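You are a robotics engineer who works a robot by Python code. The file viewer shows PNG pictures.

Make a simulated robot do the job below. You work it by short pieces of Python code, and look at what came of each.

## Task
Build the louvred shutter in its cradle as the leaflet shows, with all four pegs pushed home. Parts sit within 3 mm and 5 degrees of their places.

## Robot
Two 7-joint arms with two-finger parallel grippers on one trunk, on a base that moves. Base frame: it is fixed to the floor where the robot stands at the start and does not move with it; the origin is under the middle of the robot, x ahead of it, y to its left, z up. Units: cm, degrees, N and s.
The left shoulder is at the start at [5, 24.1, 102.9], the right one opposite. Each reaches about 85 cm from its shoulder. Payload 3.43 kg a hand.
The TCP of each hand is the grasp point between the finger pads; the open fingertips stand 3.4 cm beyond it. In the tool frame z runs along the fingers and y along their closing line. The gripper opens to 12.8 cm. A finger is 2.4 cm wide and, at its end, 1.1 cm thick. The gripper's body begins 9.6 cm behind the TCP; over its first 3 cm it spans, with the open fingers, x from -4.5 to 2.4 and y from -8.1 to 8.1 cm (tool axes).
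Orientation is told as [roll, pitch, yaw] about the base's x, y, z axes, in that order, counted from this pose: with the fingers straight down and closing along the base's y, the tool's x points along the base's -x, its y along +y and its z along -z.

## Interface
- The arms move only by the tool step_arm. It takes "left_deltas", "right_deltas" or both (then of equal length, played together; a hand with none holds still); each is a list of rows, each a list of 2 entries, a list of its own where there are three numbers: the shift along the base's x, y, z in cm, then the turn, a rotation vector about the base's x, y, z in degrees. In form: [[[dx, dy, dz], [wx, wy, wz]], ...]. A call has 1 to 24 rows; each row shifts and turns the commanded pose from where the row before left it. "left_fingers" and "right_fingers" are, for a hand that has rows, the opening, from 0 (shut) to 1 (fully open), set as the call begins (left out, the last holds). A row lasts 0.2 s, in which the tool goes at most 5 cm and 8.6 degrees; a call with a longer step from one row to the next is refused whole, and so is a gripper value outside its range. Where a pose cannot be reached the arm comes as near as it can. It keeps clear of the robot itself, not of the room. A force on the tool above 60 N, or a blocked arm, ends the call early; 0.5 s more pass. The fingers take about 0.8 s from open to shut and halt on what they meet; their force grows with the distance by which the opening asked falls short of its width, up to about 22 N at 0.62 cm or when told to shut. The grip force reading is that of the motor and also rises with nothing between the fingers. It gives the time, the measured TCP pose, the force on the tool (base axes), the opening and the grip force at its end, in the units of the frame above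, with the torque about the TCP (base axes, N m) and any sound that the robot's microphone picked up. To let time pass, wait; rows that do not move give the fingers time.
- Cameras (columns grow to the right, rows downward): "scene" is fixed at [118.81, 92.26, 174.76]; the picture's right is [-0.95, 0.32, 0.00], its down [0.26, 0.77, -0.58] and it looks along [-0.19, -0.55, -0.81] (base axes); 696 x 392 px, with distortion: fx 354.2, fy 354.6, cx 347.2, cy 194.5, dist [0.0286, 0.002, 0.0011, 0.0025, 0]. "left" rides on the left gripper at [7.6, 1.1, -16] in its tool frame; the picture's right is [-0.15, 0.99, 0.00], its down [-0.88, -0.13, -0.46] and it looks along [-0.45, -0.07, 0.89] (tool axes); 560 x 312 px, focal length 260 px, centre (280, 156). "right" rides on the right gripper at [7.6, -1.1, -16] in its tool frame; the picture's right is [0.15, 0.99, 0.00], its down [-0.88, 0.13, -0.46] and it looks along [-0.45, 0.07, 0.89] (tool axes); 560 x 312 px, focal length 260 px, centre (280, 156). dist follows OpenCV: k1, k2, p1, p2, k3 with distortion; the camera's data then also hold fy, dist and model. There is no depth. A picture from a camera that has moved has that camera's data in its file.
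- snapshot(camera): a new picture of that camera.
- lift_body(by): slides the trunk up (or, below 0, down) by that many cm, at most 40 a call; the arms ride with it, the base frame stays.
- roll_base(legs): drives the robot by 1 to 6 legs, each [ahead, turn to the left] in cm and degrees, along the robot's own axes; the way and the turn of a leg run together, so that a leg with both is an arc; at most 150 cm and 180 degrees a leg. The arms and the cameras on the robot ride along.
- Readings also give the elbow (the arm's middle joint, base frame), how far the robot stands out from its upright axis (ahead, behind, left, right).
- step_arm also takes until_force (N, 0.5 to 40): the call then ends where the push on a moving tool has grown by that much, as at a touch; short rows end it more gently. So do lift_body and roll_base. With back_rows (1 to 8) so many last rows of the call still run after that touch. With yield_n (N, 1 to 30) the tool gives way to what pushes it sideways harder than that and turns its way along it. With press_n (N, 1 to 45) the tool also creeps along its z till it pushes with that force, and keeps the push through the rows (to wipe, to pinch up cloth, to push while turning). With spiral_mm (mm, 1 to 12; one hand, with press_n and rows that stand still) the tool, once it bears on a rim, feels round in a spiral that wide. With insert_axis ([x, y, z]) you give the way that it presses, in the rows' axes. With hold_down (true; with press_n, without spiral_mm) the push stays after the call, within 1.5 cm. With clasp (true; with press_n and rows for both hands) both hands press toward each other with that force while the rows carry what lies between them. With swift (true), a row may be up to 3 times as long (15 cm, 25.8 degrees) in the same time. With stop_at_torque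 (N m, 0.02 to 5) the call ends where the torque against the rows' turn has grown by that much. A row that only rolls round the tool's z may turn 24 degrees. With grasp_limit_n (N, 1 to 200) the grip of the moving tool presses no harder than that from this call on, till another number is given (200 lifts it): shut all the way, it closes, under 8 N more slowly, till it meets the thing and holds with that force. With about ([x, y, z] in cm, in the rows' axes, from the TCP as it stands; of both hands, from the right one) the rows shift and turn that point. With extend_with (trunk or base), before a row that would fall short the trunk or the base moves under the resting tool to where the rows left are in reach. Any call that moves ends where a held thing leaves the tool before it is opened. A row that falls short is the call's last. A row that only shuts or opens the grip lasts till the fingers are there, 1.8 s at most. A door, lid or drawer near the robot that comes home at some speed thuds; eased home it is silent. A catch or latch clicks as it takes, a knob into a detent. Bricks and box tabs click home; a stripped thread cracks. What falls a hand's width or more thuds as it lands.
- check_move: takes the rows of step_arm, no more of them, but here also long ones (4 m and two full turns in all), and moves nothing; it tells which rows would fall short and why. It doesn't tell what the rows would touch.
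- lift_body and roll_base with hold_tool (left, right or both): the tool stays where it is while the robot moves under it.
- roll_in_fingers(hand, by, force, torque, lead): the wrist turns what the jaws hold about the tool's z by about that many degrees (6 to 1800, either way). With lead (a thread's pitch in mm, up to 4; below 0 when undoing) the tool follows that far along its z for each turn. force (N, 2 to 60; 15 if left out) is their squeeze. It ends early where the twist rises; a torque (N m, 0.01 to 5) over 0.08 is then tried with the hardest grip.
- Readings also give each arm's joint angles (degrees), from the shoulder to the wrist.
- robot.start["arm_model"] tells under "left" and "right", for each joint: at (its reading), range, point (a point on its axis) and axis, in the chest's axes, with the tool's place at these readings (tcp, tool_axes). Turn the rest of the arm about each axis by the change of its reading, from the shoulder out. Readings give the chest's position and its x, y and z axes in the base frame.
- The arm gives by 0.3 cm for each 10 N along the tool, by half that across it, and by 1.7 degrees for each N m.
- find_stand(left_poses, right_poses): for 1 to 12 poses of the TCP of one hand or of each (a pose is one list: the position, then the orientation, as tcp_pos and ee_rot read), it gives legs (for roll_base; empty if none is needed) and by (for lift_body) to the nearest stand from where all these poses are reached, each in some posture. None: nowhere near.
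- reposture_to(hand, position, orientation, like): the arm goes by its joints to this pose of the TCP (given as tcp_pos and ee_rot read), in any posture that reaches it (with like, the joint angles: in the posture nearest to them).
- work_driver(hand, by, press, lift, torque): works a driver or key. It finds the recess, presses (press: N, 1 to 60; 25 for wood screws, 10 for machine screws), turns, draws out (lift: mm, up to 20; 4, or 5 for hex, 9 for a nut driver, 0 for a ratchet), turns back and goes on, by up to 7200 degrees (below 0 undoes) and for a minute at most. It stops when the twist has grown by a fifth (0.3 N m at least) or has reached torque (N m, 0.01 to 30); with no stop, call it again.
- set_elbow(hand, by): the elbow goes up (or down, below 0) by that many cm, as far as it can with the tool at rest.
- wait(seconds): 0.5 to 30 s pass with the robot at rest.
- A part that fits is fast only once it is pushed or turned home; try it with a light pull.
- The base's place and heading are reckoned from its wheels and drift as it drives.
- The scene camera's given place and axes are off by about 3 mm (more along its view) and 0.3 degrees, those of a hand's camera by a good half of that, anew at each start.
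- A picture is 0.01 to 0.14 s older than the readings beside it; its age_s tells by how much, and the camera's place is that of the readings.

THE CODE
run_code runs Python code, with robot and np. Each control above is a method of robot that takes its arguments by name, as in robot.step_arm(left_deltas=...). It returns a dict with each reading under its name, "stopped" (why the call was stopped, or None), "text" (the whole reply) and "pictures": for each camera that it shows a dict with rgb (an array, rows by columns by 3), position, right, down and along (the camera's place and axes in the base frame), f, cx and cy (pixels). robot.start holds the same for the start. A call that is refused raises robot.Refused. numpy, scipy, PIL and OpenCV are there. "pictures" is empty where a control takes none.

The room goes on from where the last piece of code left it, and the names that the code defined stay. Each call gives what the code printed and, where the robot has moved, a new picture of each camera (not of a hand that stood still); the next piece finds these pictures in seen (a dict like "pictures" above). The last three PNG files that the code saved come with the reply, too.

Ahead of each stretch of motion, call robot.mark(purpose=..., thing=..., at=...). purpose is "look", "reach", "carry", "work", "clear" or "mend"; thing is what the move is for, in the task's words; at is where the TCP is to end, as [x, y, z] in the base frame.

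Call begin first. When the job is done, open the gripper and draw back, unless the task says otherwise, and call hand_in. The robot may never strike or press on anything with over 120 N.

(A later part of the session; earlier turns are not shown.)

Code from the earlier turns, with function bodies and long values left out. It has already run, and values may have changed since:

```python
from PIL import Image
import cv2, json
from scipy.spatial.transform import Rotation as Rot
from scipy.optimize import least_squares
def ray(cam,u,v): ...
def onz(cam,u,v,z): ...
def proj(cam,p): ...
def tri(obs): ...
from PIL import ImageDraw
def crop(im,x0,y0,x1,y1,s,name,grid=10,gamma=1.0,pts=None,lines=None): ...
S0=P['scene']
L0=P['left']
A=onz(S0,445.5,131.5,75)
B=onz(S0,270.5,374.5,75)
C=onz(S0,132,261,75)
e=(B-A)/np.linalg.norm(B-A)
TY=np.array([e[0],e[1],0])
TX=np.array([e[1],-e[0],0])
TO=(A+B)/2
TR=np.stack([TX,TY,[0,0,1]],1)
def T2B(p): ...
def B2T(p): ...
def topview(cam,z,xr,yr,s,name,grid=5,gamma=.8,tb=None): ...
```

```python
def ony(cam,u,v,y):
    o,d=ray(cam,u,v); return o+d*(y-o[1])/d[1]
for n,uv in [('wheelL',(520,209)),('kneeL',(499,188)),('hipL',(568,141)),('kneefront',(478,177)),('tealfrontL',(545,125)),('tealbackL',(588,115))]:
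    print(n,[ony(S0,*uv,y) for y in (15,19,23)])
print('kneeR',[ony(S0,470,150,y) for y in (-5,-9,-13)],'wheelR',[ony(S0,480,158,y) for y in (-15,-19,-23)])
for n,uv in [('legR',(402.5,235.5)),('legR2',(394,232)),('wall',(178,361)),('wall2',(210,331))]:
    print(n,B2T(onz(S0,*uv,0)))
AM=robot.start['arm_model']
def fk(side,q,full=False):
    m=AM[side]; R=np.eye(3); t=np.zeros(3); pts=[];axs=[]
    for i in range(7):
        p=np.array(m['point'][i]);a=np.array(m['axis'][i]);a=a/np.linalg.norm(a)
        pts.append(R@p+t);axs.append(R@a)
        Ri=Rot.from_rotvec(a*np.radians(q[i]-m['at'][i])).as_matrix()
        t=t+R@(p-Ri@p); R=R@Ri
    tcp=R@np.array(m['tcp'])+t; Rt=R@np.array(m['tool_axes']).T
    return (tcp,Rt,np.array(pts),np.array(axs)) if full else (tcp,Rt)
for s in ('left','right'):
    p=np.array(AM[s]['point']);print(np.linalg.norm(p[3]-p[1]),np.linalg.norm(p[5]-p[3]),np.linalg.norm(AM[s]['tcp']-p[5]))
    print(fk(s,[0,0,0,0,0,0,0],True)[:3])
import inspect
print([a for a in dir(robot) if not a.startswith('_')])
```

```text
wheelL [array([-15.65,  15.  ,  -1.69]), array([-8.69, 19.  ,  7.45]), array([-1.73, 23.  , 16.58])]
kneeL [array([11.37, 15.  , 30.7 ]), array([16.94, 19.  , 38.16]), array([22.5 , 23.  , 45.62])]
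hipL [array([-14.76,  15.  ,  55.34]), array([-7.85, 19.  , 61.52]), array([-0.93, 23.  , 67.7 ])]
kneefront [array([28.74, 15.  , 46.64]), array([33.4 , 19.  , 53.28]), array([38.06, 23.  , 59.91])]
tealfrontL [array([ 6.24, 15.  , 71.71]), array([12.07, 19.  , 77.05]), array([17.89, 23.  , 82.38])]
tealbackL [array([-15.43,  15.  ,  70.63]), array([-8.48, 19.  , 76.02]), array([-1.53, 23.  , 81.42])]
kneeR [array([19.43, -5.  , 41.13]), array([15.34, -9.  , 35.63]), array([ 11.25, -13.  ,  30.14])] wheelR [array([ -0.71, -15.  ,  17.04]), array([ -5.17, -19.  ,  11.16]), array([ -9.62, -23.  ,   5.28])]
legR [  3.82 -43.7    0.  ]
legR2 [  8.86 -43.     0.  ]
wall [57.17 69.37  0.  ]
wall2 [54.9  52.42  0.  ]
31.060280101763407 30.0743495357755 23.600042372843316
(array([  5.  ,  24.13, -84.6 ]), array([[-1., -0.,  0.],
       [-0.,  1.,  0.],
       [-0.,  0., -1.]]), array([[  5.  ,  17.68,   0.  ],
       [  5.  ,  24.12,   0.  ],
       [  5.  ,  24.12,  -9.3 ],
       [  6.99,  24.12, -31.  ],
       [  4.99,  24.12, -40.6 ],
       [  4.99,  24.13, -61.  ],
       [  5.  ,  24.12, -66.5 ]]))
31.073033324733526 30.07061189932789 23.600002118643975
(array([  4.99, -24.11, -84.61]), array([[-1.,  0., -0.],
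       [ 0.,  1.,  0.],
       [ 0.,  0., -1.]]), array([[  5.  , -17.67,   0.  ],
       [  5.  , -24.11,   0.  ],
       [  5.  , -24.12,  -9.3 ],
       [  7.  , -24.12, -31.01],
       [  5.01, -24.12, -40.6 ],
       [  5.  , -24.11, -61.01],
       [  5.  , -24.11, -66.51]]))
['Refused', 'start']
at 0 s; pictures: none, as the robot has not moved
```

```python
Z={s:fk(s,[0]*7,True) for s in AM}
for s in Z: print(s,Z[s][3].round(2).tolist())
def rv(a,deg):
    a=np.array(a,float);a=a/np.linalg.norm(a);t=np.radians(deg);K=np.array([[0,-a[2],a[1]],[a[2],0,-a[0]],[-a[1],a[0],0]])
    return np.eye(3)+np.sin(t)*K+(1-np.cos(t))*K@K
Rx=lambda d:rv([1,0,0],d);Ry=lambda d:rv([0,1,0],d);Rz=lambda d:rv([0,0,1],d)
R00=np.diag([-1.,1,-1])
def toolR(yaw,pitch): # pitch>0: fingers swing towards the yaw direction, camera side trails
    return Rz(yaw)@Ry(-pitch)@R00
def ik_all(side,p,R,step=10):
    """p,R in chest frame; returns list of (swivel,q,elbow,margin)"""
    ax=np.round(Z[side][3]); S=np.array([5,24.12 if side=='left' else -24.12,0]); W=p-23.6*R[:,2]
    d=np.linalg.norm(W-S); l1=np.hypot(31,2);l2=np.hypot(30,2)
    if d>60.9 or d<10: return []
    q4=180-np.degrees(np.arccos((l1*l1+l2*l2-d*d)/(2*l1*l2)))+np.degrees(np.arctan(2/31)+np.arctan(2/30))
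    E0=np.array([2,0,-31.]);R4=rv(ax[3],q4)
    W0=E0+R4@np.array([-2,0,-30.])
    if abs(np.linalg.norm(W0)-d)>.1:
        q4=q4-2*np.degrees(np.arctan(2/31)+np.arctan(2/30));R4=rv(ax[3],q4);W0=E0+R4@np.array([-2,0,-30.])
    def fr(a,b):
        a=a/np.linalg.norm(a);b=b-a*(a@b);b/=np.linalg.norm(b);return np.stack([a,b,np.cross(a,b)],1)
    F0=fr(W0,E0);n=(W-S)/d;out=[];rng=np.array(AM[side]['range'])
    for sw in range(-180,180,step):
        F=rv(n,sw*(1 if side=='left' else -1))@fr(n,np.array([0,0,-1.])+1e-6); R3=F@F0.T
        a,b,c=Rot.from_matrix(R3).as_euler('YXZ',degrees=True)
        for (a1,b1,c1) in ((a,b,c),(a+180,180-b,c+180)):
            q123=np.array([a1*ax[0][1],b1*ax[1][0],c1*ax[2][2]]);q123=(q123+180)%360-180
            Rw=(R3@R4).T@R@R00.T
            k='Y' if abs(ax[5][1]) else 'X'
            e,f,g=Rot.from_matrix(Rw).as_euler('Z'+k+'Z',degrees=True)
            for (e1,f1,g1) in ((e,f,g),(e+180,-f,g+180)):
                q567=np.array([e1*ax[4][2],f1*ax[5].sum(),g1*ax[6][2]]);q567=(q567+180)%360-180
                q=np.r_[q123,q4,q567]; m=np.minimum(q-rng[:,0],rng[:,1]-q).min()
                if m>0: out.append((sw,q,S+R3@E0,m))
    return out
for s in AM:
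    for o in ik_all(s,np.array(AM[s]['tcp']),np.array(AM[s]['tool_axes']).T,20): print(s,o[0],o[1].round(0),o[2],fk(s,o[1])[0])
```

```text
left [[0.0, -1.0, 0.0], [1.0, 0.0, 0.0], [0.0, -0.0, 1.0], [0.0, -1.0, -0.0], [0.0, -0.0, 1.0], [0.0, -1.0, -0.0], [-0.0, -0.0, 1.0]]
right [[0.0, -1.0, 0.0], [-1.0, 0.0, 0.0], [-0.0, 0.0, -1.0], [0.0, -1.0, -0.0], [-0.0, 0.0, -1.0], [-0.0, -1.0, -0.0], [-0.0, 0.0, -1.0]]
left 100 [ 123.   30.  -97.   78.  116. -106.   49.] [28.47 37.99 14.89] [48.52 17.4   0.23]
left 100 [ 123.   30.  -97.   78.  -64.  106. -131.] [28.47 37.99 14.89] [48.52 17.42  0.23]
left 120 [ 136.   26. -119.   78.  130.  -95.   42.] [25.46 36.34 19.92] [48.53 17.4   0.23]
left 120 [ 136.   26. -119.   78.  -50.   95. -138.] [25.46 36.34 19.92] [48.52 17.42  0.23]
left 140 [ 147.   19. -139.   78.  145.  -86.   33.] [22.66 32.81 24.03] [48.53 17.4   0.23]
left 140 [ 147.   19. -139.   78.  -35.   86. -147.] [22.66 32.81 24.03] [48.52 17.42  0.23]
right 80 [ 102.   35.  -70.  101.  106. -114.   71.] [ 30.78 -40.3    6.21] [ 41.35 -15.06  -4.92]
right 80 [ 102.   35.  -70.  101.  -74.  114. -109.] [ 30.78 -40.3    6.21] [ 41.35 -15.07  -4.91]
right 100 [121.  37. -94. 101. 117. -99.  65.] [ 27.43 -41.13  13.13] [ 41.35 -15.06  -4.92]
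right 100 [ 121.   37.  -94.  101.  -63.   99. -115.] [ 27.43 -41.13  13.13] [ 41.36 -15.07  -4.91]
right 100 [-59. 143.  86. 101. 117. -99.  65.] [ 27.43 -41.13  13.13] [ 41.35 -15.06  -4.91]
right 100 [ -59.  143.   86.  101.  -63.   99. -115.] [ 27.43 -41.13  13.13] [ 41.36 -15.06  -4.9 ]
right 120 [ 138.   33. -118.  101.  129.  -86.   57.] [ 23.65 -39.35  19.63] [ 41.35 -15.07  -4.93]
right 120 [ 138.   33. -118.  101.  -51.   86. -123.] [ 23.65 -39.35  19.63] [ 41.36 -15.07  -4.91]
right 140 [ 152.   23. -137.  101.  143.  -75.   45.] [ 19.88 -35.16  24.93] [ 41.35 -15.07  -4.93]
right 140 [ 152.   23. -137.  101.  -37.   75. -135.] [ 19.88 -35.16  24.93] [ 41.36 -15.07  -4.91]
at 0 s; pictures: none, as the robot has not moved
```

```python
def tochest(stand,p,R):
    Rb=Rz(stand[2]); return Rb.T@(np.array(p,float)-[stand[0],stand[1],stand[3]]),Rb.T@R
def best(side,stand,p,R,br=None,allsol=False):
    sol=ik_all(side,*tochest(stand,p,R))
    sol=[s for s in sol if -10<=s[0]<=140 and abs(s[1][1])<110]
    if br: sol=[s for s in sol if np.sign(s[1][5])==br]
    if allsol: return sol
    if not sol: return None
    s=max(sol,key=lambda s:min(s[3],25)-abs(s[0]-60)*.05)
    return 'sw%d m%d'%(s[0],s[3]),s[1].round(0).astype(int).tolist(),(Rz(stand[2])@s[2]+[stand[0],stand[1],stand[3]]).round(0).tolist()
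for stand in [(-24,-38,45,108),(-22,-40,30,108)]:
  print(stand)
  for phi in (30,45):
    for name,p,R in [('A rail far',(48,-44,79),toolR(-90,phi-90)),('A slat near',(3.5,-48,78),toolR(-90,phi-90)),('A rail L',(14.5,13,98),toolR(0,phi)),('A rail R',(14.5,-15,98),toolR(0,phi)),('A slat L',(14.5,7,100),toolR(45,phi)),('A slat R',(14.5,-9,100),toolR(45,phi)),
      ('B rail far',(48,-44,79),toolR(90,90-phi)),('B slat near',(3.5,-48,78),toolR(90,90-phi)),('B rail L',(14.5,13,98),toolR(180,-phi)),('B rail R',(14.5,-15,98),toolR(180,-phi)),('B slat L',(14.5,7,100),toolR(225,-phi)),('B slat R',(14.5,-9,100),toolR(225,-phi))]:
        print(phi,name,best('right',stand,p,R,1))
```

```text
(-24, -38, 45, 108)
30 A rail far ('sw60 m35', [6, 60, 12, 56, -64, 80, -87], [18.0, -68.0, 93.0])
30 A slat near ('sw70 m6', [-59, -16, 60, 138, -78, 94, -93], [-26.0, -64.0, 91.0])
30 A rail L None
30 A rail R ('sw130 m28', [133, 15, -115, 110, -77, 87, -51], [17.0, -40.0, 128.0])
30 A slat L ('sw90 m23', [101, 0, -82, 69, -110, 90, -113], [17.0, -29.0, 114.0])
30 A slat R ('sw100 m25', [111, 27, -89, 112, -98, 90, -95], [24.0, -41.0, 118.0])
30 B rail far ('sw60 m35', [6, 60, 12, 56, -64, 80, 93], [18.0, -68.0, 93.0])
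30 B slat near ('sw70 m6', [-59, -16, 60, 138, -78, 94, 87], [-26.0, -64.0, 91.0])
30 B rail L None
30 B rail R ('sw130 m28', [133, 15, -115, 110, -77, 87, 129], [17.0, -40.0, 128.0])
30 B slat L ('sw90 m23', [101, 0, -82, 69, -110, 90, 67], [17.0, -29.0, 114.0])
30 B slat R ('sw100 m25', [111, 27, -89, 112, -98, 90, 85], [24.0, -41.0, 118.0])
45 A rail far ('sw60 m34', [8, 63, 10, 65, -79, 80, -74], [19.0, -68.0, 95.0])
45 A slat near None
45 A rail L None
45 A rail R ('sw140 m25', [136, 4, -119, 113, -82, 89, -41], [13.0, -36.0, 130.0])
45 A slat L ('sw90 m25', [98, 4, -84, 84, -127, 89, -102], [19.0, -30.0, 112.0])
45 A slat R ('sw100 m20', [108, 28, -90, 123, -117, 93, -85], [25.0, -41.0, 117.0])
45 B rail far ('sw60 m34', [8, 63, 10, 65, -79, 80, 106], [19.0, -68.0, 95.0])
45 B slat near None
45 B rail L None
45 B rail R ('sw140 m25', [136, 4, -119, 113, -82, 89, 139], [13.0, -36.0, 130.0])
45 B slat L ('sw90 m25', [98, 4, -84, 84, -127, 89, 78], [19.0, -30.0, 112.0])
45 B slat R ('sw100 m20', [108, 28, -90, 123, -117, 93, 95], [25.0, -41.0, 117.0])
(-22, -40, 30, 108)
30 A rail far ('sw60 m40', [41, 50, -29, 52, -64, 74, -85], [19.0, -71.0, 94.0])
30 A slat near ('sw60 m0', [-56, 0, 38, 144, -89, 84, -82], [-26.0, -72.0, 89.0])
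30 A rail L None
30 A rail R ('sw120 m19', [120, -3, -100, 92, -85, 94, -59], [16.0, -42.0, 123.0])
30 A slat L None
30 A slat R ('sw100 m27', [108, 4, -86, 94, -100, 86, -104], [20.0, -44.0, 118.0])
30 B rail far ('sw60 m40', [41, 50, -29, 52, -64, 74, 95], [19.0, -71.0, 94.0])
30 B slat near ('sw60 m0', [-56, 0, 38, 144, -89, 84, 98], [-26.0, -72.0, 89.0])
30 B rail L None
30 B rail R ('sw120 m19', [120, -3, -100, 92, -85, 94, 121], [16.0, -42.0, 123.0])
30 B slat L None
30 B slat R ('sw100 m27', [108, 4, -86, 94, -100, 86, 76], [20.0, -44.0, 118.0])
45 A rail far ('sw60 m39', [46, 52, -32, 59, -80, 76, -71], [20.0, -71.0, 95.0])
45 A slat near None
45 A rail L None
45 A rail R ('sw130 m12', [125, -11, -106, 95, -91, 96, -51], [12.0, -39.0, 125.0])
45 A slat L ('sw90 m1', [99, -21, -82, 60, -127, 80, -112], [12.0, -33.0, 112.0])
45 A slat R ('sw100 m28', [106, 6, -88, 107, -119, 87, -92], [21.0, -45.0, 116.0])
45 B rail far ('sw60 m39', [46, 52, -32, 59, -80, 76, 109], [20.0, -71.0, 95.0])
45 B slat near None
45 B rail L None
45 B rail R ('sw130 m12', [125, -11, -106, 95, -91, 96, 129], [12.0, -39.0, 125.0])
45 B slat L ('sw90 m1', [99, -21, -82, 60, -127, 80, 68], [12.0, -33.0, 112.0])
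45 B slat R ('sw100 m28', [106, 6, -88, 107, -119, 87, 88], [21.0, -45.0, 116.0])
at 0 s; pictures: none, as the robot has not moved
```

```python
def marg(side,stand,p,R,br=1):
    sol=best(side,stand,p,R,br,True)
    return max([s[3] for s in sol],default=-1)
def poses(phr,phs): return [((48,-44,79),toolR(-90,phr-90)),((14.5,13,98),toolR(0,phr)),((14.5,-15,98),toolR(0,phr)),((3.5,-48,78),toolR(-90,phs-90)),((33,-48,78),toolR(-90,phs-90)),((14.5,7,100),toolR(45,phs)),((14.5,-9,100),toolR(45,phs))]
import time
t0=time.time()
for h in (45,55,65):
  for Y in (-36,-30,-24):
    for z in (103,113):
      st=(-25,Y,h,z); print(st,[round(marg('right',st,p,R)) for p,R in poses(30,30)])
print(time.time()-t0)
```

```text
(-25, -36, 45, 103) [46, -1, 24, 3, 28, 27, 34]
(-25, -36, 45, 113) [37, -1, 27, 10, 35, 29, 26]
(-25, -30, 45, 103) [36, 5, 22, 5, 25, 36, 22]
(-25, -30, 45, 113) [20, 9, 15, 12, 27, 38, 14]
(-25, -24, 45, 103) [23, 17, 11, 4, 17, 38, 12]
(-25, -24, 45, 113) [-1, 20, 3, 7, 24, 34, 3]
(-25, -36, 55, 103) [44, -1, 23, -1, 21, 37, 25]
(-25, -36, 55, 113) [42, 11, 19, 2, 26, 38, 16]
(-25, -30, 55, 103) [34, 20, 14, 4, 16, 36, 14]
(-25, -30, 55, 113) [24, 23, 6, 5, 22, 37, 5]
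(-25, -24, 55, 103) [17, 22, 4, -1, 12, 31, 6]
(-25, -24, 55, 113) [-1, 25, -1, 5, 18, 25, -1]
(-25, -36, 65, 103) [22, 18, 14, -1, 15, 30, 17]
(-25, -36, 65, 113) [28, 22, 10, -1, 20, 36, 8]
(-25, -30, 65, 103) [19, 20, 7, -1, 11, 28, 7]
(-25, -30, 65, 113) [-1, 23, -1, -1, 16, 28, -1]
(-25, -24, 65, 103) [-1, 21, -1, -1, 6, 24, -1]
(-25, -24, 65, 113) [-1, 23, -1, 3, 12, 16, -1]
3.259464740753174
at 0 s; pictures: none, as the robot has not moved
```

```python
TH=np.degrees(np.arctan2(TX[1],TX[0]))
def sim(st,legs,n=20):
    x,y,h=st;tr=[(x,y,h)]
    for a,t in legs:
        for i in range(n):
            hm=np.radians(h+t/n/2);x+=a/n*np.cos(hm);y+=a/n*np.sin(hm);h+=t/n;tr.append((x,y,h))
    return np.array(tr)
st0=(*B2T([.05,.09,0])[:2],-TH);print(st0)
def plan(st,goal,turn):
    f=lambda v:sim(st,[(v[0],turn),(v[1],goal[2]-st[2]-turn)])[-1][:2]-goal[:2]
    v=least_squares(f,[20,20]).x;return [(v[0],turn),(v[1],goal[2]-st[2]-turn)]
def foot(tr):
    pts={'kneeR':(24,-19),'wheelRf':(6,-25),'wheelRb':(-16,-25),'hipR':(2,-21),'pelv':(10,-14),'wheelLb':(-16,25),'backL':(-28,15),'backR':(-28,-15)}
    for k,(a,b) in pts.items():
        h=np.radians(tr[:,2]);X=tr[:,0]+a*np.cos(h)-b*np.sin(h);Y=tr[:,1]+a*np.sin(h)+b*np.cos(h)
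        dl=np.hypot(np.maximum(np.abs(X-6.4)-2.6,0),np.maximum(np.abs(Y+46)-2.6,0)).min()
        print(k,'leg',dl.round(1),'X',X.min().round(1),X.max().round(1),'Xmax alongside',X[Y>-53].max(initial=-99).round(1),'Ymin',Y.min().round(1))
for legs in ([(12,55),(28,0),(27,-58)],[(10,60),(30,0),(28,-63)]):
    f=lambda v:sim(st0,[(legs[0][0],legs[0][1]),(v[0],0),(v[1],legs[2][1])])[-1][:2]-[-23.5,-32]
    v=least_squares(f,[20,20]).x; L=[legs[0],(v[0],0),(v[1],legs[2][1])];tr=sim(st0,L);print(L,tr[-1]);foot(tr)
```

```text
(np.float64(-23.17631655575367), np.float64(-95.63165495941772), np.float64(52.89785079303714))
[(12, 55), (np.float64(25.305251698068826), 0), (np.float64(29.96436331567203), -58)] [-23.5 -32.   49.9]
kneeR leg 14.5 X -18.3 6.5 Xmax alongside 6.5 Ymin -88.0
wheelRf leg 4.3 X -7.1 4.8 Xmax alongside -0.5 Ymin -105.9
wheelRb leg 19.5 X -14.7 7.5 Xmax alongside -99.0 Ymin -123.5
hipR leg 9.9 X -9.7 0.4 Xmax alongside -6.1 Ymin -106.7
pelv leg 14.3 X -18.8 -4.8 Xmax alongside -6.3 Ymin -96.1
wheelLb leg 58.7 X -57.8 -40.1 Xmax alongside -52.9 Ymin -107.2
backL leg 56.8 X -53.5 -26.9 Xmax alongside -53.0 Ymin -116.2
backR leg 35.0 X -30.1 1.6 Xmax alongside -99.0 Ymin -127.0
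[(10, 60), (np.float64(18.349492816586714), 0), (np.float64(39.636849642409686), -63)] [-23.5 -32.   49.9]
kneeR leg 16.6 X -21.0 6.5 Xmax alongside 6.5 Ymin -88.0
wheelRf leg 4.3 X -8.4 4.3 Xmax alongside -0.5 Ymin -105.9
wheelRb leg 21.9 X -14.7 7.3 Xmax alongside -99.0 Ymin -123.5
hipR leg 9.9 X -11.1 -0.2 Xmax alongside -6.1 Ymin -106.7
pelv leg 14.3 X -20.1 -5.2 Xmax alongside -6.3 Ymin -96.1
wheelLb leg 58.7 X -59.0 -38.8 Xmax alongside -52.9 Ymin -110.6
backL leg 56.8 X -54.1 -24.9 Xmax alongside -53.0 Ymin -118.4
backR leg 36.8 X -30.1 2.7 Xmax alongside -99.0 Ymin -127.0
at 0 s; pictures: none, as the robot has not moved
```

```python
f=lambda v:sim(st0,[(12,55),(v[0],0),(v[1],-58)])[-1][:2]-[-24,-31]
v=least_squares(f,[20,20]).x
legs=[[12,55],[float(v[0]),0],[float(v[1]),-58]];print(legs)
robot.mark(purpose='reach',thing='rails and cradle',at=T2B([14,-9,98]).tolist())
r=robot.roll_base(legs=legs);print(r['text'])
```

```text
[[12, 55], [26.714467744329397, 0], [29.601585960648375, -58]]
t: 7.0
left_tcp_pos: [99.18, 55.92, 103.13]
left_ee_rot: [-0.1, -0.2, -2.2]
left_force: [0.7, 0.0, 0.1]
left_ft_torque: [-0.01, -0.04, 0.0]
left_opening: 12.78
left_grasp_force: 0.1
left_joint angles: [115.0, 30.3, -84.0, 77.7, -71.8, 112.1, -127.8]
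left_elbow: [81.69, 77.33, 114.79]
right_tcp_pos: [90.8, 23.81, 97.89]
right_ee_rot: [0.1, 0.1, -2.3]
right_force: [0.2, 0.1, 0.1]
right_ft_torque: [0.0, -0.05, 0.0]
right_opening: 12.83
right_grasp_force: 0.0
right_joint angles: [100.2, 34.3, -67.9, 101.1, -75.1, 115.2, -108.3]
right_elbow: [79.61, -0.89, 108.5]
trunk travel left (down, up): [-20.0, 20.1]
robot x, y, heading: [50.02, 40.01, -2.3]
stands out: [53.2, 28.0, 44.6, 46.9]
chest position: [49.91, 40.44, 102.93]
chest axes: [[0.9992, -0.0395, 0.0004], [0.0395, 0.9992, -0.0002], [-0.0003, 0.0002, 1.0]]
at 7 s; pictures: scene, right, left
```

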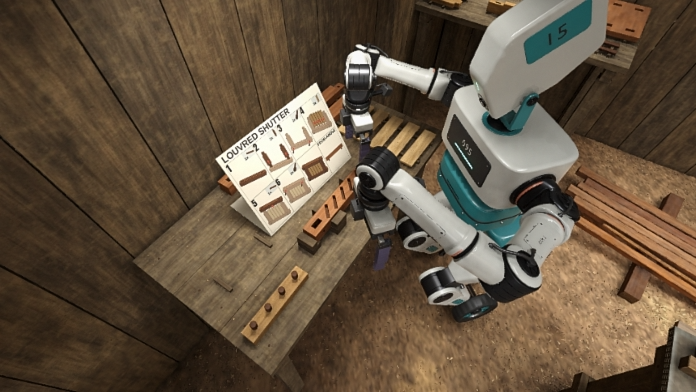

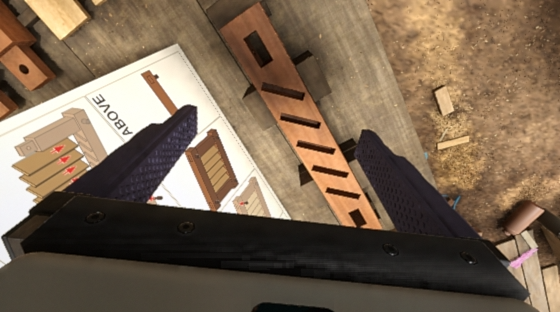

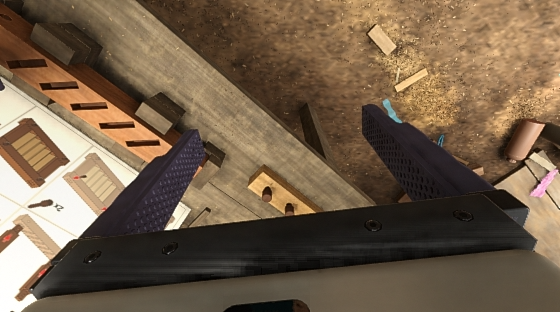

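```python
S1,R1,L1=seen['scene'],seen['right'],seen['left']
crop(R1['rgb'],190,0,400,240,5,'a.png',gamma=.7)
crop(L1['rgb'],0,0,310,230,4,'b.png',gamma=.7)
Image.fromarray(R1['rgb'][0:240,0:300][::-1,::-1]).resize((1500,1200),Image.LANCZOS).save('c.png')
```

```text
at 7 s; pictures: a.png, b.png, c.png
```

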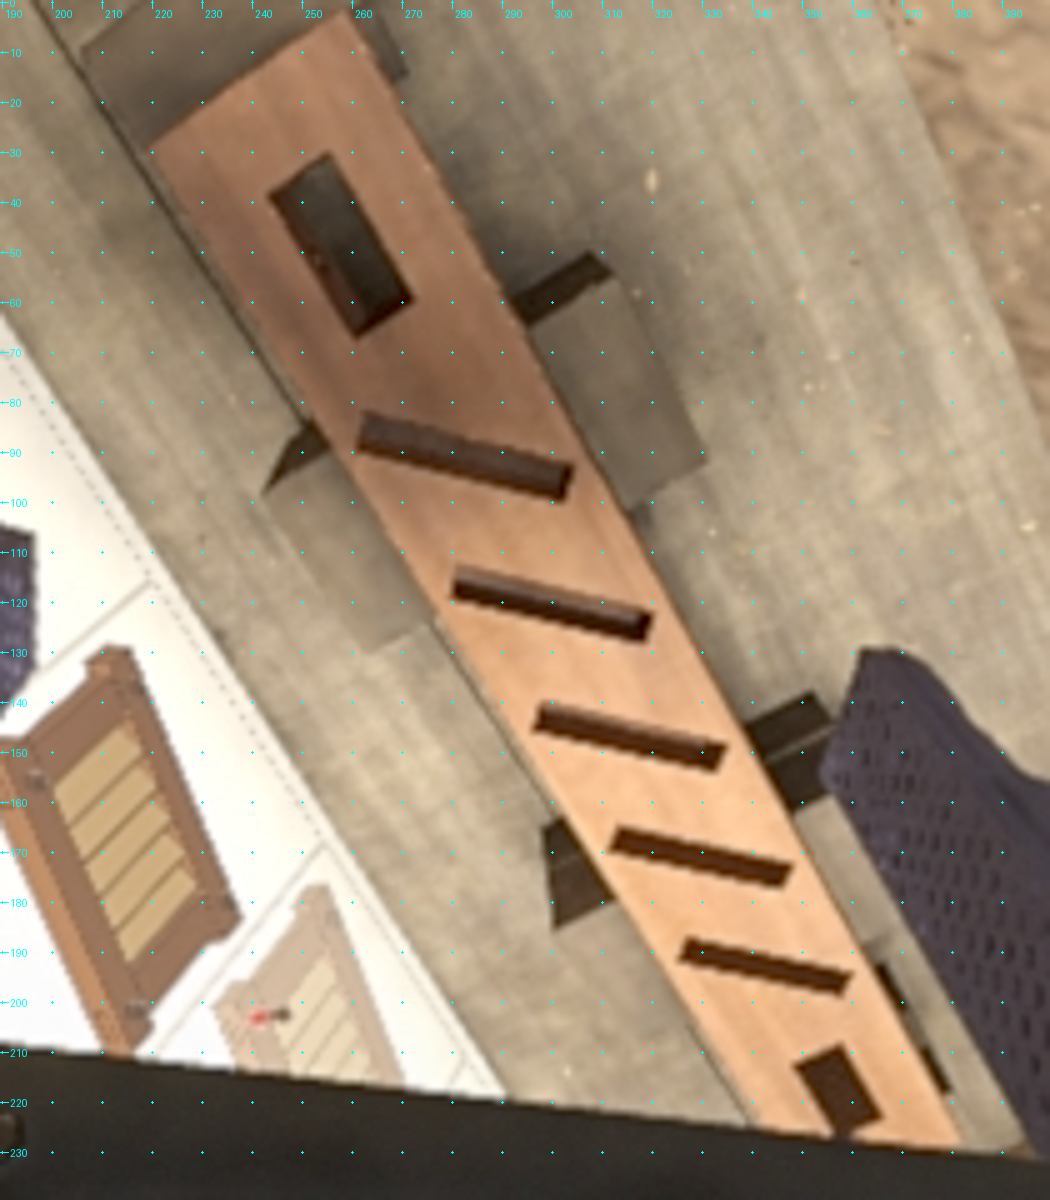

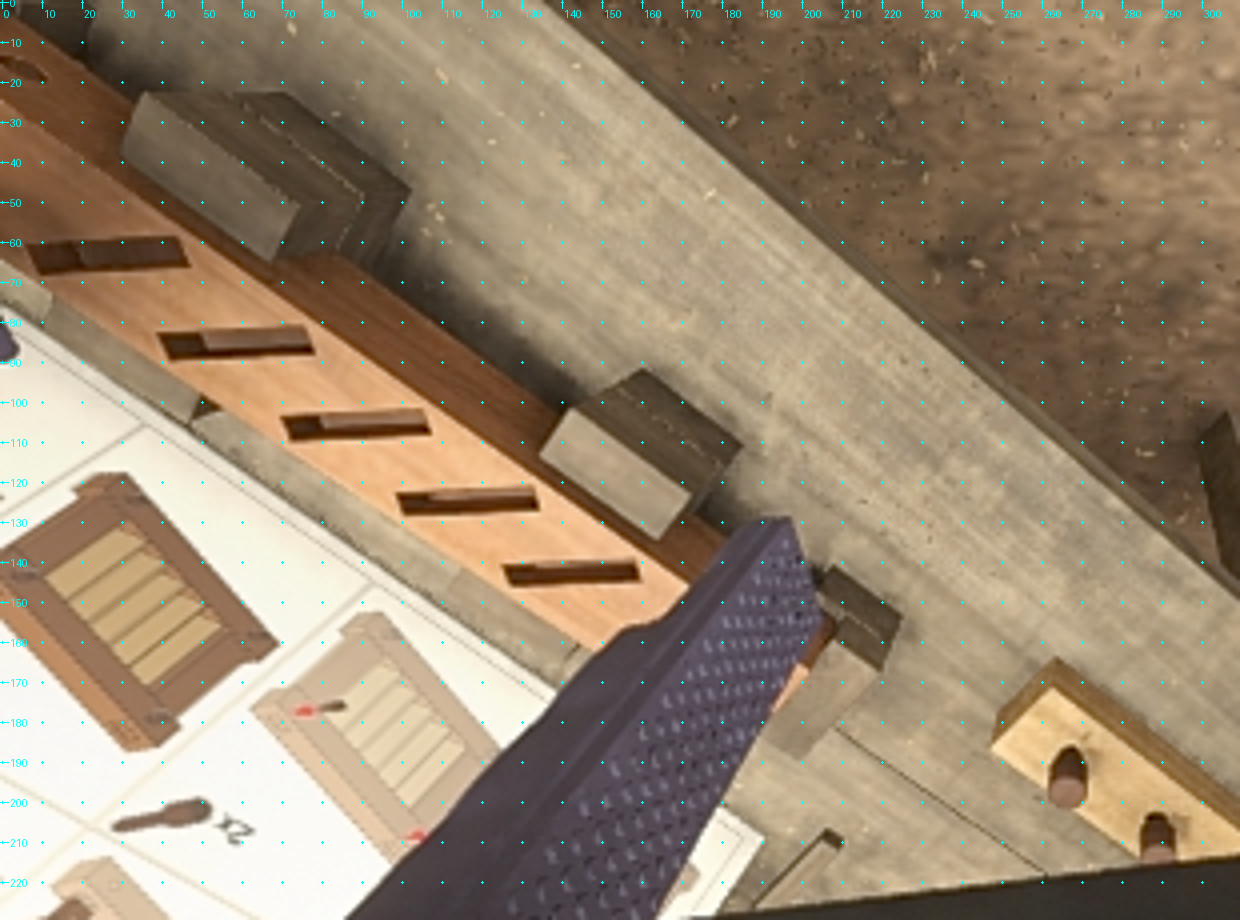

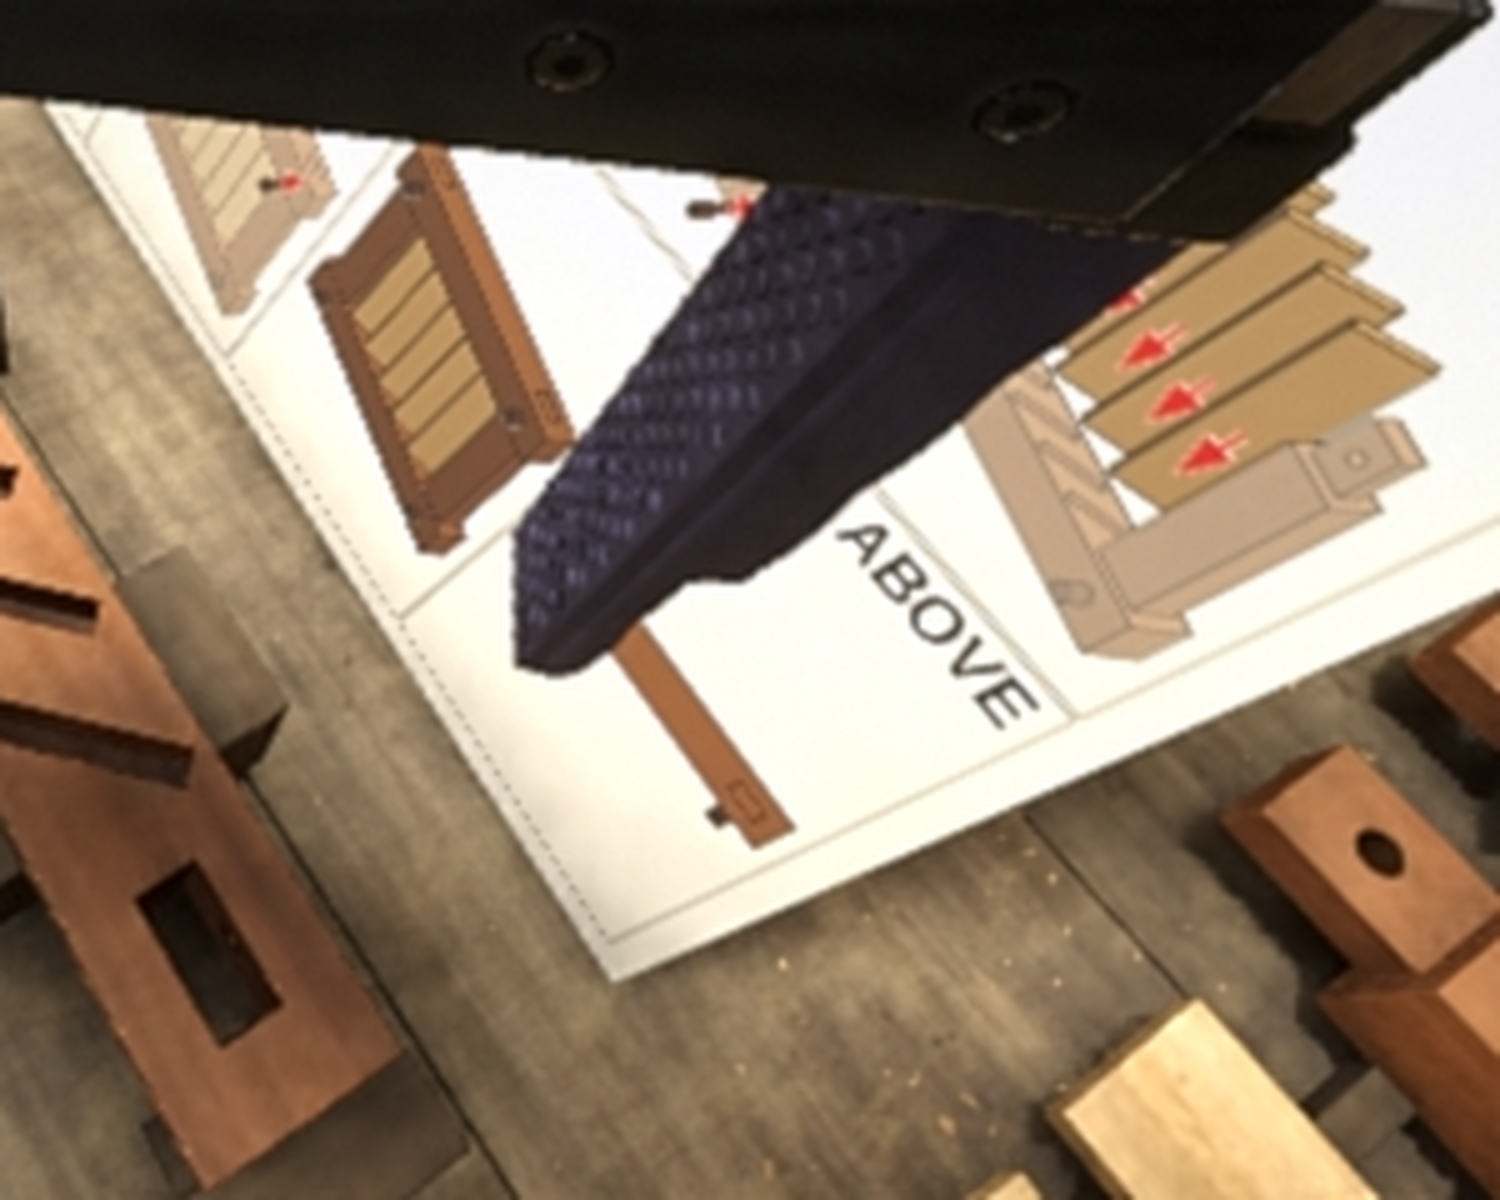

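```python
Rs=[[(262.3,81.3),(260.8,89.3),(304.6,92),(302.3,99.7)],[(281.2,112.4),(280,118.9),(320,122),(318,128)],[(297.8,140),(296,145.5),(335,148.5),(332.7,154)],[(313.3,164.8),(311,169.5),(348.2,172.5),(346,177.3)],[(327,187),(325,191.4),(360.5,194),(358,198.8)]]
Ls=[[(5.5,60.3),(9,68.2),(43.3,58.3),(46.8,66)],[(38.3,82.5),(41.3,89.6),(75.2,80.5),(78,87.7)],[(69.6,103.3),(72,109.5),(105,101.2),(107.2,107.6)],[(98.2,122.3),(100,128.3),(132.3,120.7),(134,126.5)],[(125,140.5),(126.5,146),(158,139.2),(159.5,144.6)]]
for a,b in zip(Rs,Ls):
    for p,q in zip(a,b):
        X,e=tri([(R1,*p),(L1,*q)]);print(B2T(X),e,end=' | ')
    print()
topview(R1,81,(5,25),(-25,22),30,'a.png',grid=2);
topview(L1,81,(5,25),(-25,22),30,'b.png',grid=2);
topview(R1,79,(25,55),(-40,-10),30,'c.png',grid=2);
```

```text
[ 13.6  -11.58  83.16] [0.02, 0.02] | [ 14.26 -10.89  83.23] [0.01, 0.01] | [ 9.99 -7.98 83.24] [0.01, 0.01] | [10.67 -7.3  83.21] [0.01, 0.01] | 
[13.58 -7.31 83.3 ] [0.05, 0.05] | [14.17 -6.65 83.37] [0.01, 0.01] | [10.07 -3.75 83.2 ] [0.08, 0.08] | [10.7  -3.12 83.19] [0.01, 0.01] | 
[13.63 -3.06 83.25] [0.07, 0.07] | [14.25 -2.47 83.25] [0.03, 0.03] | [10.04  0.49 83.24] [0.09, 0.09] | [10.68  1.1  83.22] [0.05, 0.05] | 
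[13.59  1.15 83.31] [0.08, 0.08] | [14.26  1.71 83.27] [0.02, 0.02] | [10.07  4.69 83.29] [0.08, 0.08] | [10.68  5.28 83.28] [0.04, 0.04] | 
[13.63  5.36 83.28] [0.05, 0.05] | [14.26  5.93 83.29] [0.01, 0.01] | [10.08  8.91 83.31] [0.02, 0.02] | [10.72  9.53 83.29] [0.02, 0.02] |
at 7 s; pictures: a.png, b.png, c.png
```

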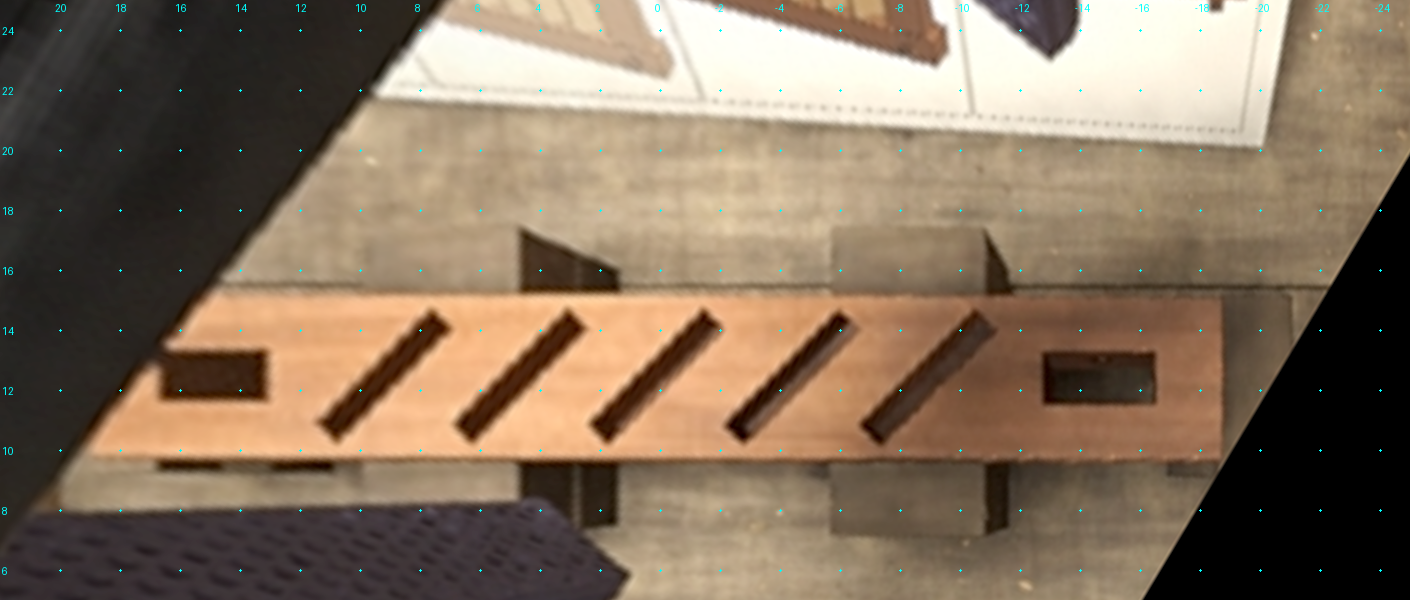

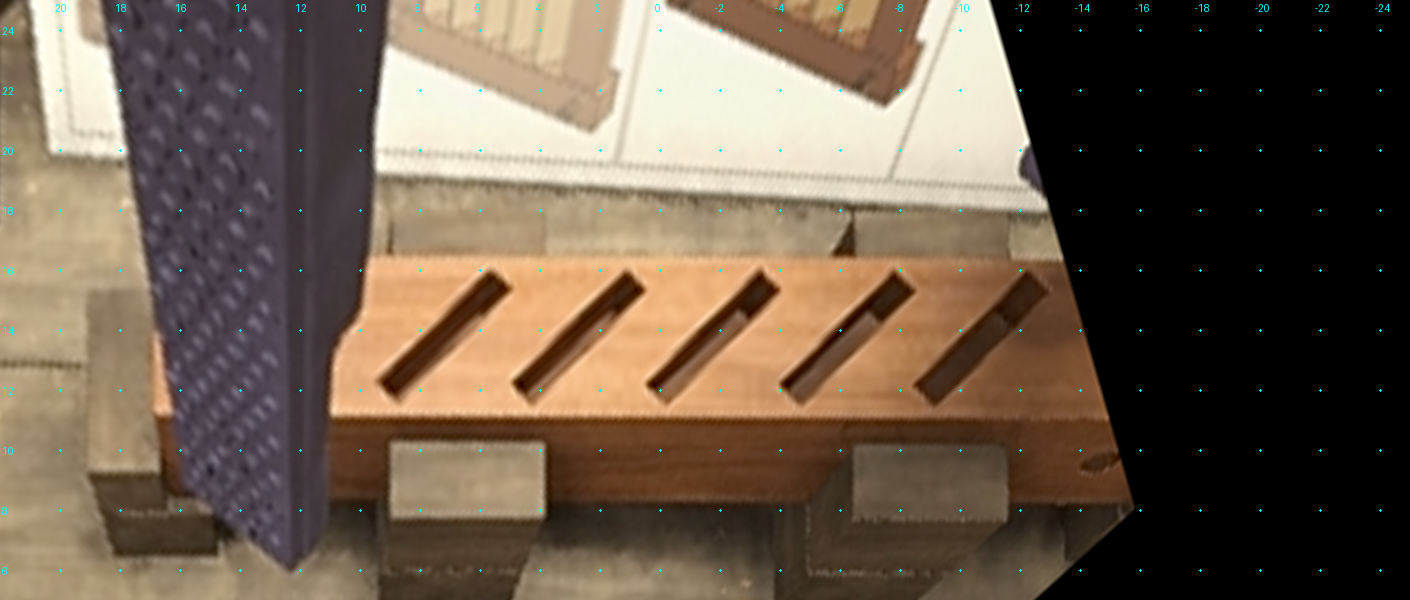

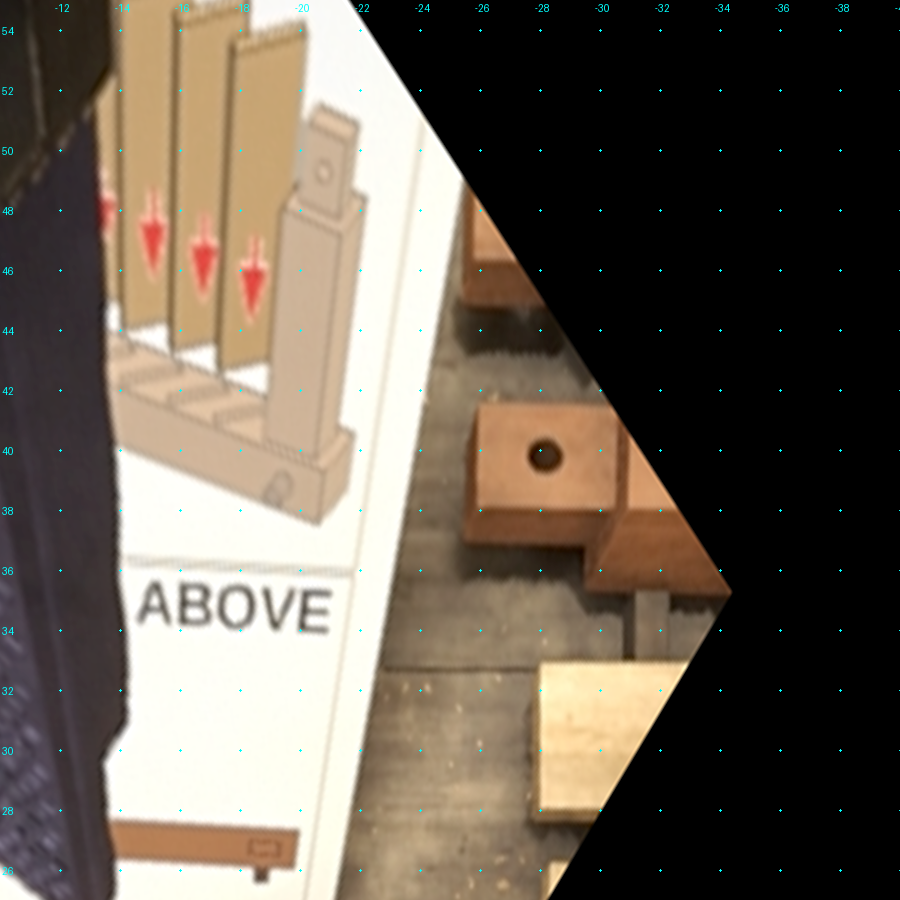

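```python
from scipy.ndimage import map_coordinates, gaussian_filter1d
def findedge(img,uv,n,w):
    ts=np.arange(-w-1.5,w+1.51,.25); t=np.stack([-n[:,1],n[:,0]],1); prof=0
    for o in (-1,0,1):
        q=uv[:,None,:]+ts[None,:,None]*n[:,None,:]+o*.8*t[:,None,:]
        prof=prof+np.stack([map_coordinates(img[...,c],[q[...,1],q[...,0]],order=1,mode='nearest') for c in range(3)],-1)/3
    g=np.linalg.norm(gaussian_filter1d(prof,2,axis=1,order=1),axis=-1)*4
    gi=g[:,6:-6]*(1-.3*(ts[6:-6]/w)**2);k=gi.argmax(1)+6;i=np.arange(len(k))
    a,b,c=g[i,k-1],g[i,k],g[i,k+1];den=a-2*b+c
    off=np.clip(np.where(den<-1e-6,.5*(a-c)/np.minimum(den,-1e-6),0),-1,1)
    ok=(k>6)&(k<len(ts)-7)
    return ts[k]+.25*off,b*ok
def inpoly(uv,poly):
    P_=np.array(poly,np.float32);return np.array([cv2.pointPolygonTest(P_,(float(u),float(v)),False)>=0 for u,v in uv])
def bodymask(side,uv):
    lim=(191+uv[:,0]*0.09 if side=='right' else 241-uv[:,0]*0.09)-3
    return uv[:,1]>lim if side in('left','right') else np.zeros(len(uv),bool)
def samp(cam,segs,step=3,trim=1.5):
    idx=[];ts=[]
    for j,(a,b) in enumerate(segs):
        ua,ub=proj(cam,[a,b]);L=np.linalg.norm(ub-ua)
        if L<2*trim+.5 or L>3000: continue
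        n=max(1,int((L-2*trim)/step)); 
        for t in (trim+(np.arange(n)+.5)/n*(L-2*trim))/L: idx.append(j);ts.append(t)
    return np.array(idx,int),np.array(ts)
def edgefit(model,x0,views,ws=(4,2.5,1.5,1.5),prior=None,thr=4,verbose=True,step=3):
    """model(x,k)->(cam,segs); views: list of dict(side=,mask=[polys])"""
    x=np.array(x0,float);x0=x.copy()
    for w in ws:
        data=[]
        for k,V in enumerate(views):
            cam,segs=model(x,k);segs=np.array(segs,float);idx,ts=samp(cam,segs,step)
            p=segs[idx,0]+(segs[idx,1]-segs[idx,0])*ts[:,None];uv=np.atleast_2d(proj(cam,p))
            d=np.atleast_2d(proj(cam,p+(segs[idx,1]-segs[idx,0])*1e-3))-uv;d/=np.linalg.norm(d,axis=1)[:,None];n=np.stack([-d[:,1],d[:,0]],1)
            H,W=cam['rgb'].shape[:2];ok=(uv[:,0]>2)&(uv[:,0]<W-3)&(uv[:,1]>2)&(uv[:,1]<H-3)&~bodymask(V.get('side'),uv)
            for poly in V.get('mask',[]): ok&=~inpoly(uv,poly)
            img=255*(cam['rgb']/255.)**V.get('gamma',1.0)
            t,g=findedge(img,uv,n,w);ok&=g>thr
            data.append((idx[ok],ts[ok],(uv+t[:,None]*n)[ok],n[ok],np.minimum(g[ok]/15,1)))
        def res(x,split=False):
            out=[]
            for k,(idx,ts,m,n,wt) in enumerate(data):
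                cam,segs=model(x,k);segs=np.array(segs,float);p=segs[idx,0]+(segs[idx,1]-segs[idx,0])*ts[:,None]
                out.append(((np.atleast_2d(proj(cam,p))-m)*n).sum(1)*wt)
            if split: return out
            if prior is not None: out.append((x-x0)/np.array(prior)*.3)
            return np.concatenate(out)
        s=least_squares(res,x,loss='soft_l1',f_scale=.25);x=s.x
    if verbose: print('n,medres',[(len(o),round(float(np.median(np.abs(o))),2)) for o in res(x,True)])
    edgefit.data=data;edgefit.sd=np.sqrt(np.diag(np.linalg.pinv(s.jac.T@s.jac)))*.3
    return x
def show(cam,segs,name,box=None,s=None,gamma=.75,pts=None,grid=10):
    L=[proj(cam,np.array(sg)) for sg in segs]
    H,W=cam['rgb'].shape[:2]
    if box is None:
        a=np.concatenate(L);box=[int(max(0,a[:,0].min()-15)),int(max(0,a[:,1].min()-15)),int(min(W,a[:,0].max()+15)),int(min(H,a[:,1].max()+15))]
    s=s or max(2,min(12,1300//(box[2]-box[0]),1100//(box[3]-box[1])))
    crop(cam['rgb'],*box,s,name,gamma=gamma,lines=L,pts=pts,grid=grid)
def loop(c): return [(c[i],c[(i+1)%len(c)]) for i in range(len(c))]
def rect(cx,cy,z,a,b,ang=0):
    return np.array([[cx,cy,z]])+np.array([[a,b,0],[-a,b,0],[-a,-b,0],[a,-b,0]])/2@Rz(ang).T
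def stile_top(g):
    W,L,pitch,sl,sw,ang,my,ml,mw=g
    segs=loop(rect(0,0,0,W,L))
    for i in range(-2,3): segs+=loop(rect(0,i*pitch,0,sl,sw,ang))
    for s in(-1,1): segs+=loop(rect(0,s*my,0,mw,ml))
    return np.array(segs)
FR=[[(352,150),(360,126),(380,126),(560,260),(560,312),(400,312),(392,230)],[(200,100),(200,140),(130,215),(0,215),(100,130),(170,100)]]
FL=[[(200,125),(208,158),(160,235),(0,260),(100,185),(150,150),(185,125)],[(358,100),(390,100),(560,200),(410,210),(358,138)]]
def camadj(cam,d):
    c=dict(cam);M=np.stack([cam['right'],cam['down'],cam['along']],1);M=M@Rot.from_rotvec(np.radians(d[3:6])).as_matrix()
    c['position']=cam['position']+M@d[:3];c['right'],c['down'],c['along']=M.T;return c
def m1(x,k):
    segs=stile_top(x[4:13])@Rz(x[3]).T+x[:3]
    return [R1,camadj(L1,x[13:19])][k],segs
x0=np.r_[T2B([12.15,-1,83.25]),TH,5.1,36,4.2,5.05,.9,-45,13.9,3.5,1.55,np.zeros(6)]
x=edgefit(m1,x0,[dict(side='right',mask=FR),dict(side='left',mask=FL)],prior=[9]*13+[.15]*3+[.2]*3)
print(B2T(x[:3]),x[3]-TH,x[4:].round(3).tolist())
show(*m1(x,0),'a.png');show(*m1(x,1),'b.png')
xs1=x.copy()
```

```text
n,medres [(315, 0.16), (232, 0.09)]
[12.18 -1.   83.37] -0.17754340313628347 [5.011, 34.99, 4.209, 5.087, 0.954, -44.848, 13.719, 3.515, 1.653, 0.006, -0.034, 0.015, -0.063, -0.16, -0.105]
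at 7 s; pictures: a.png, b.png
```

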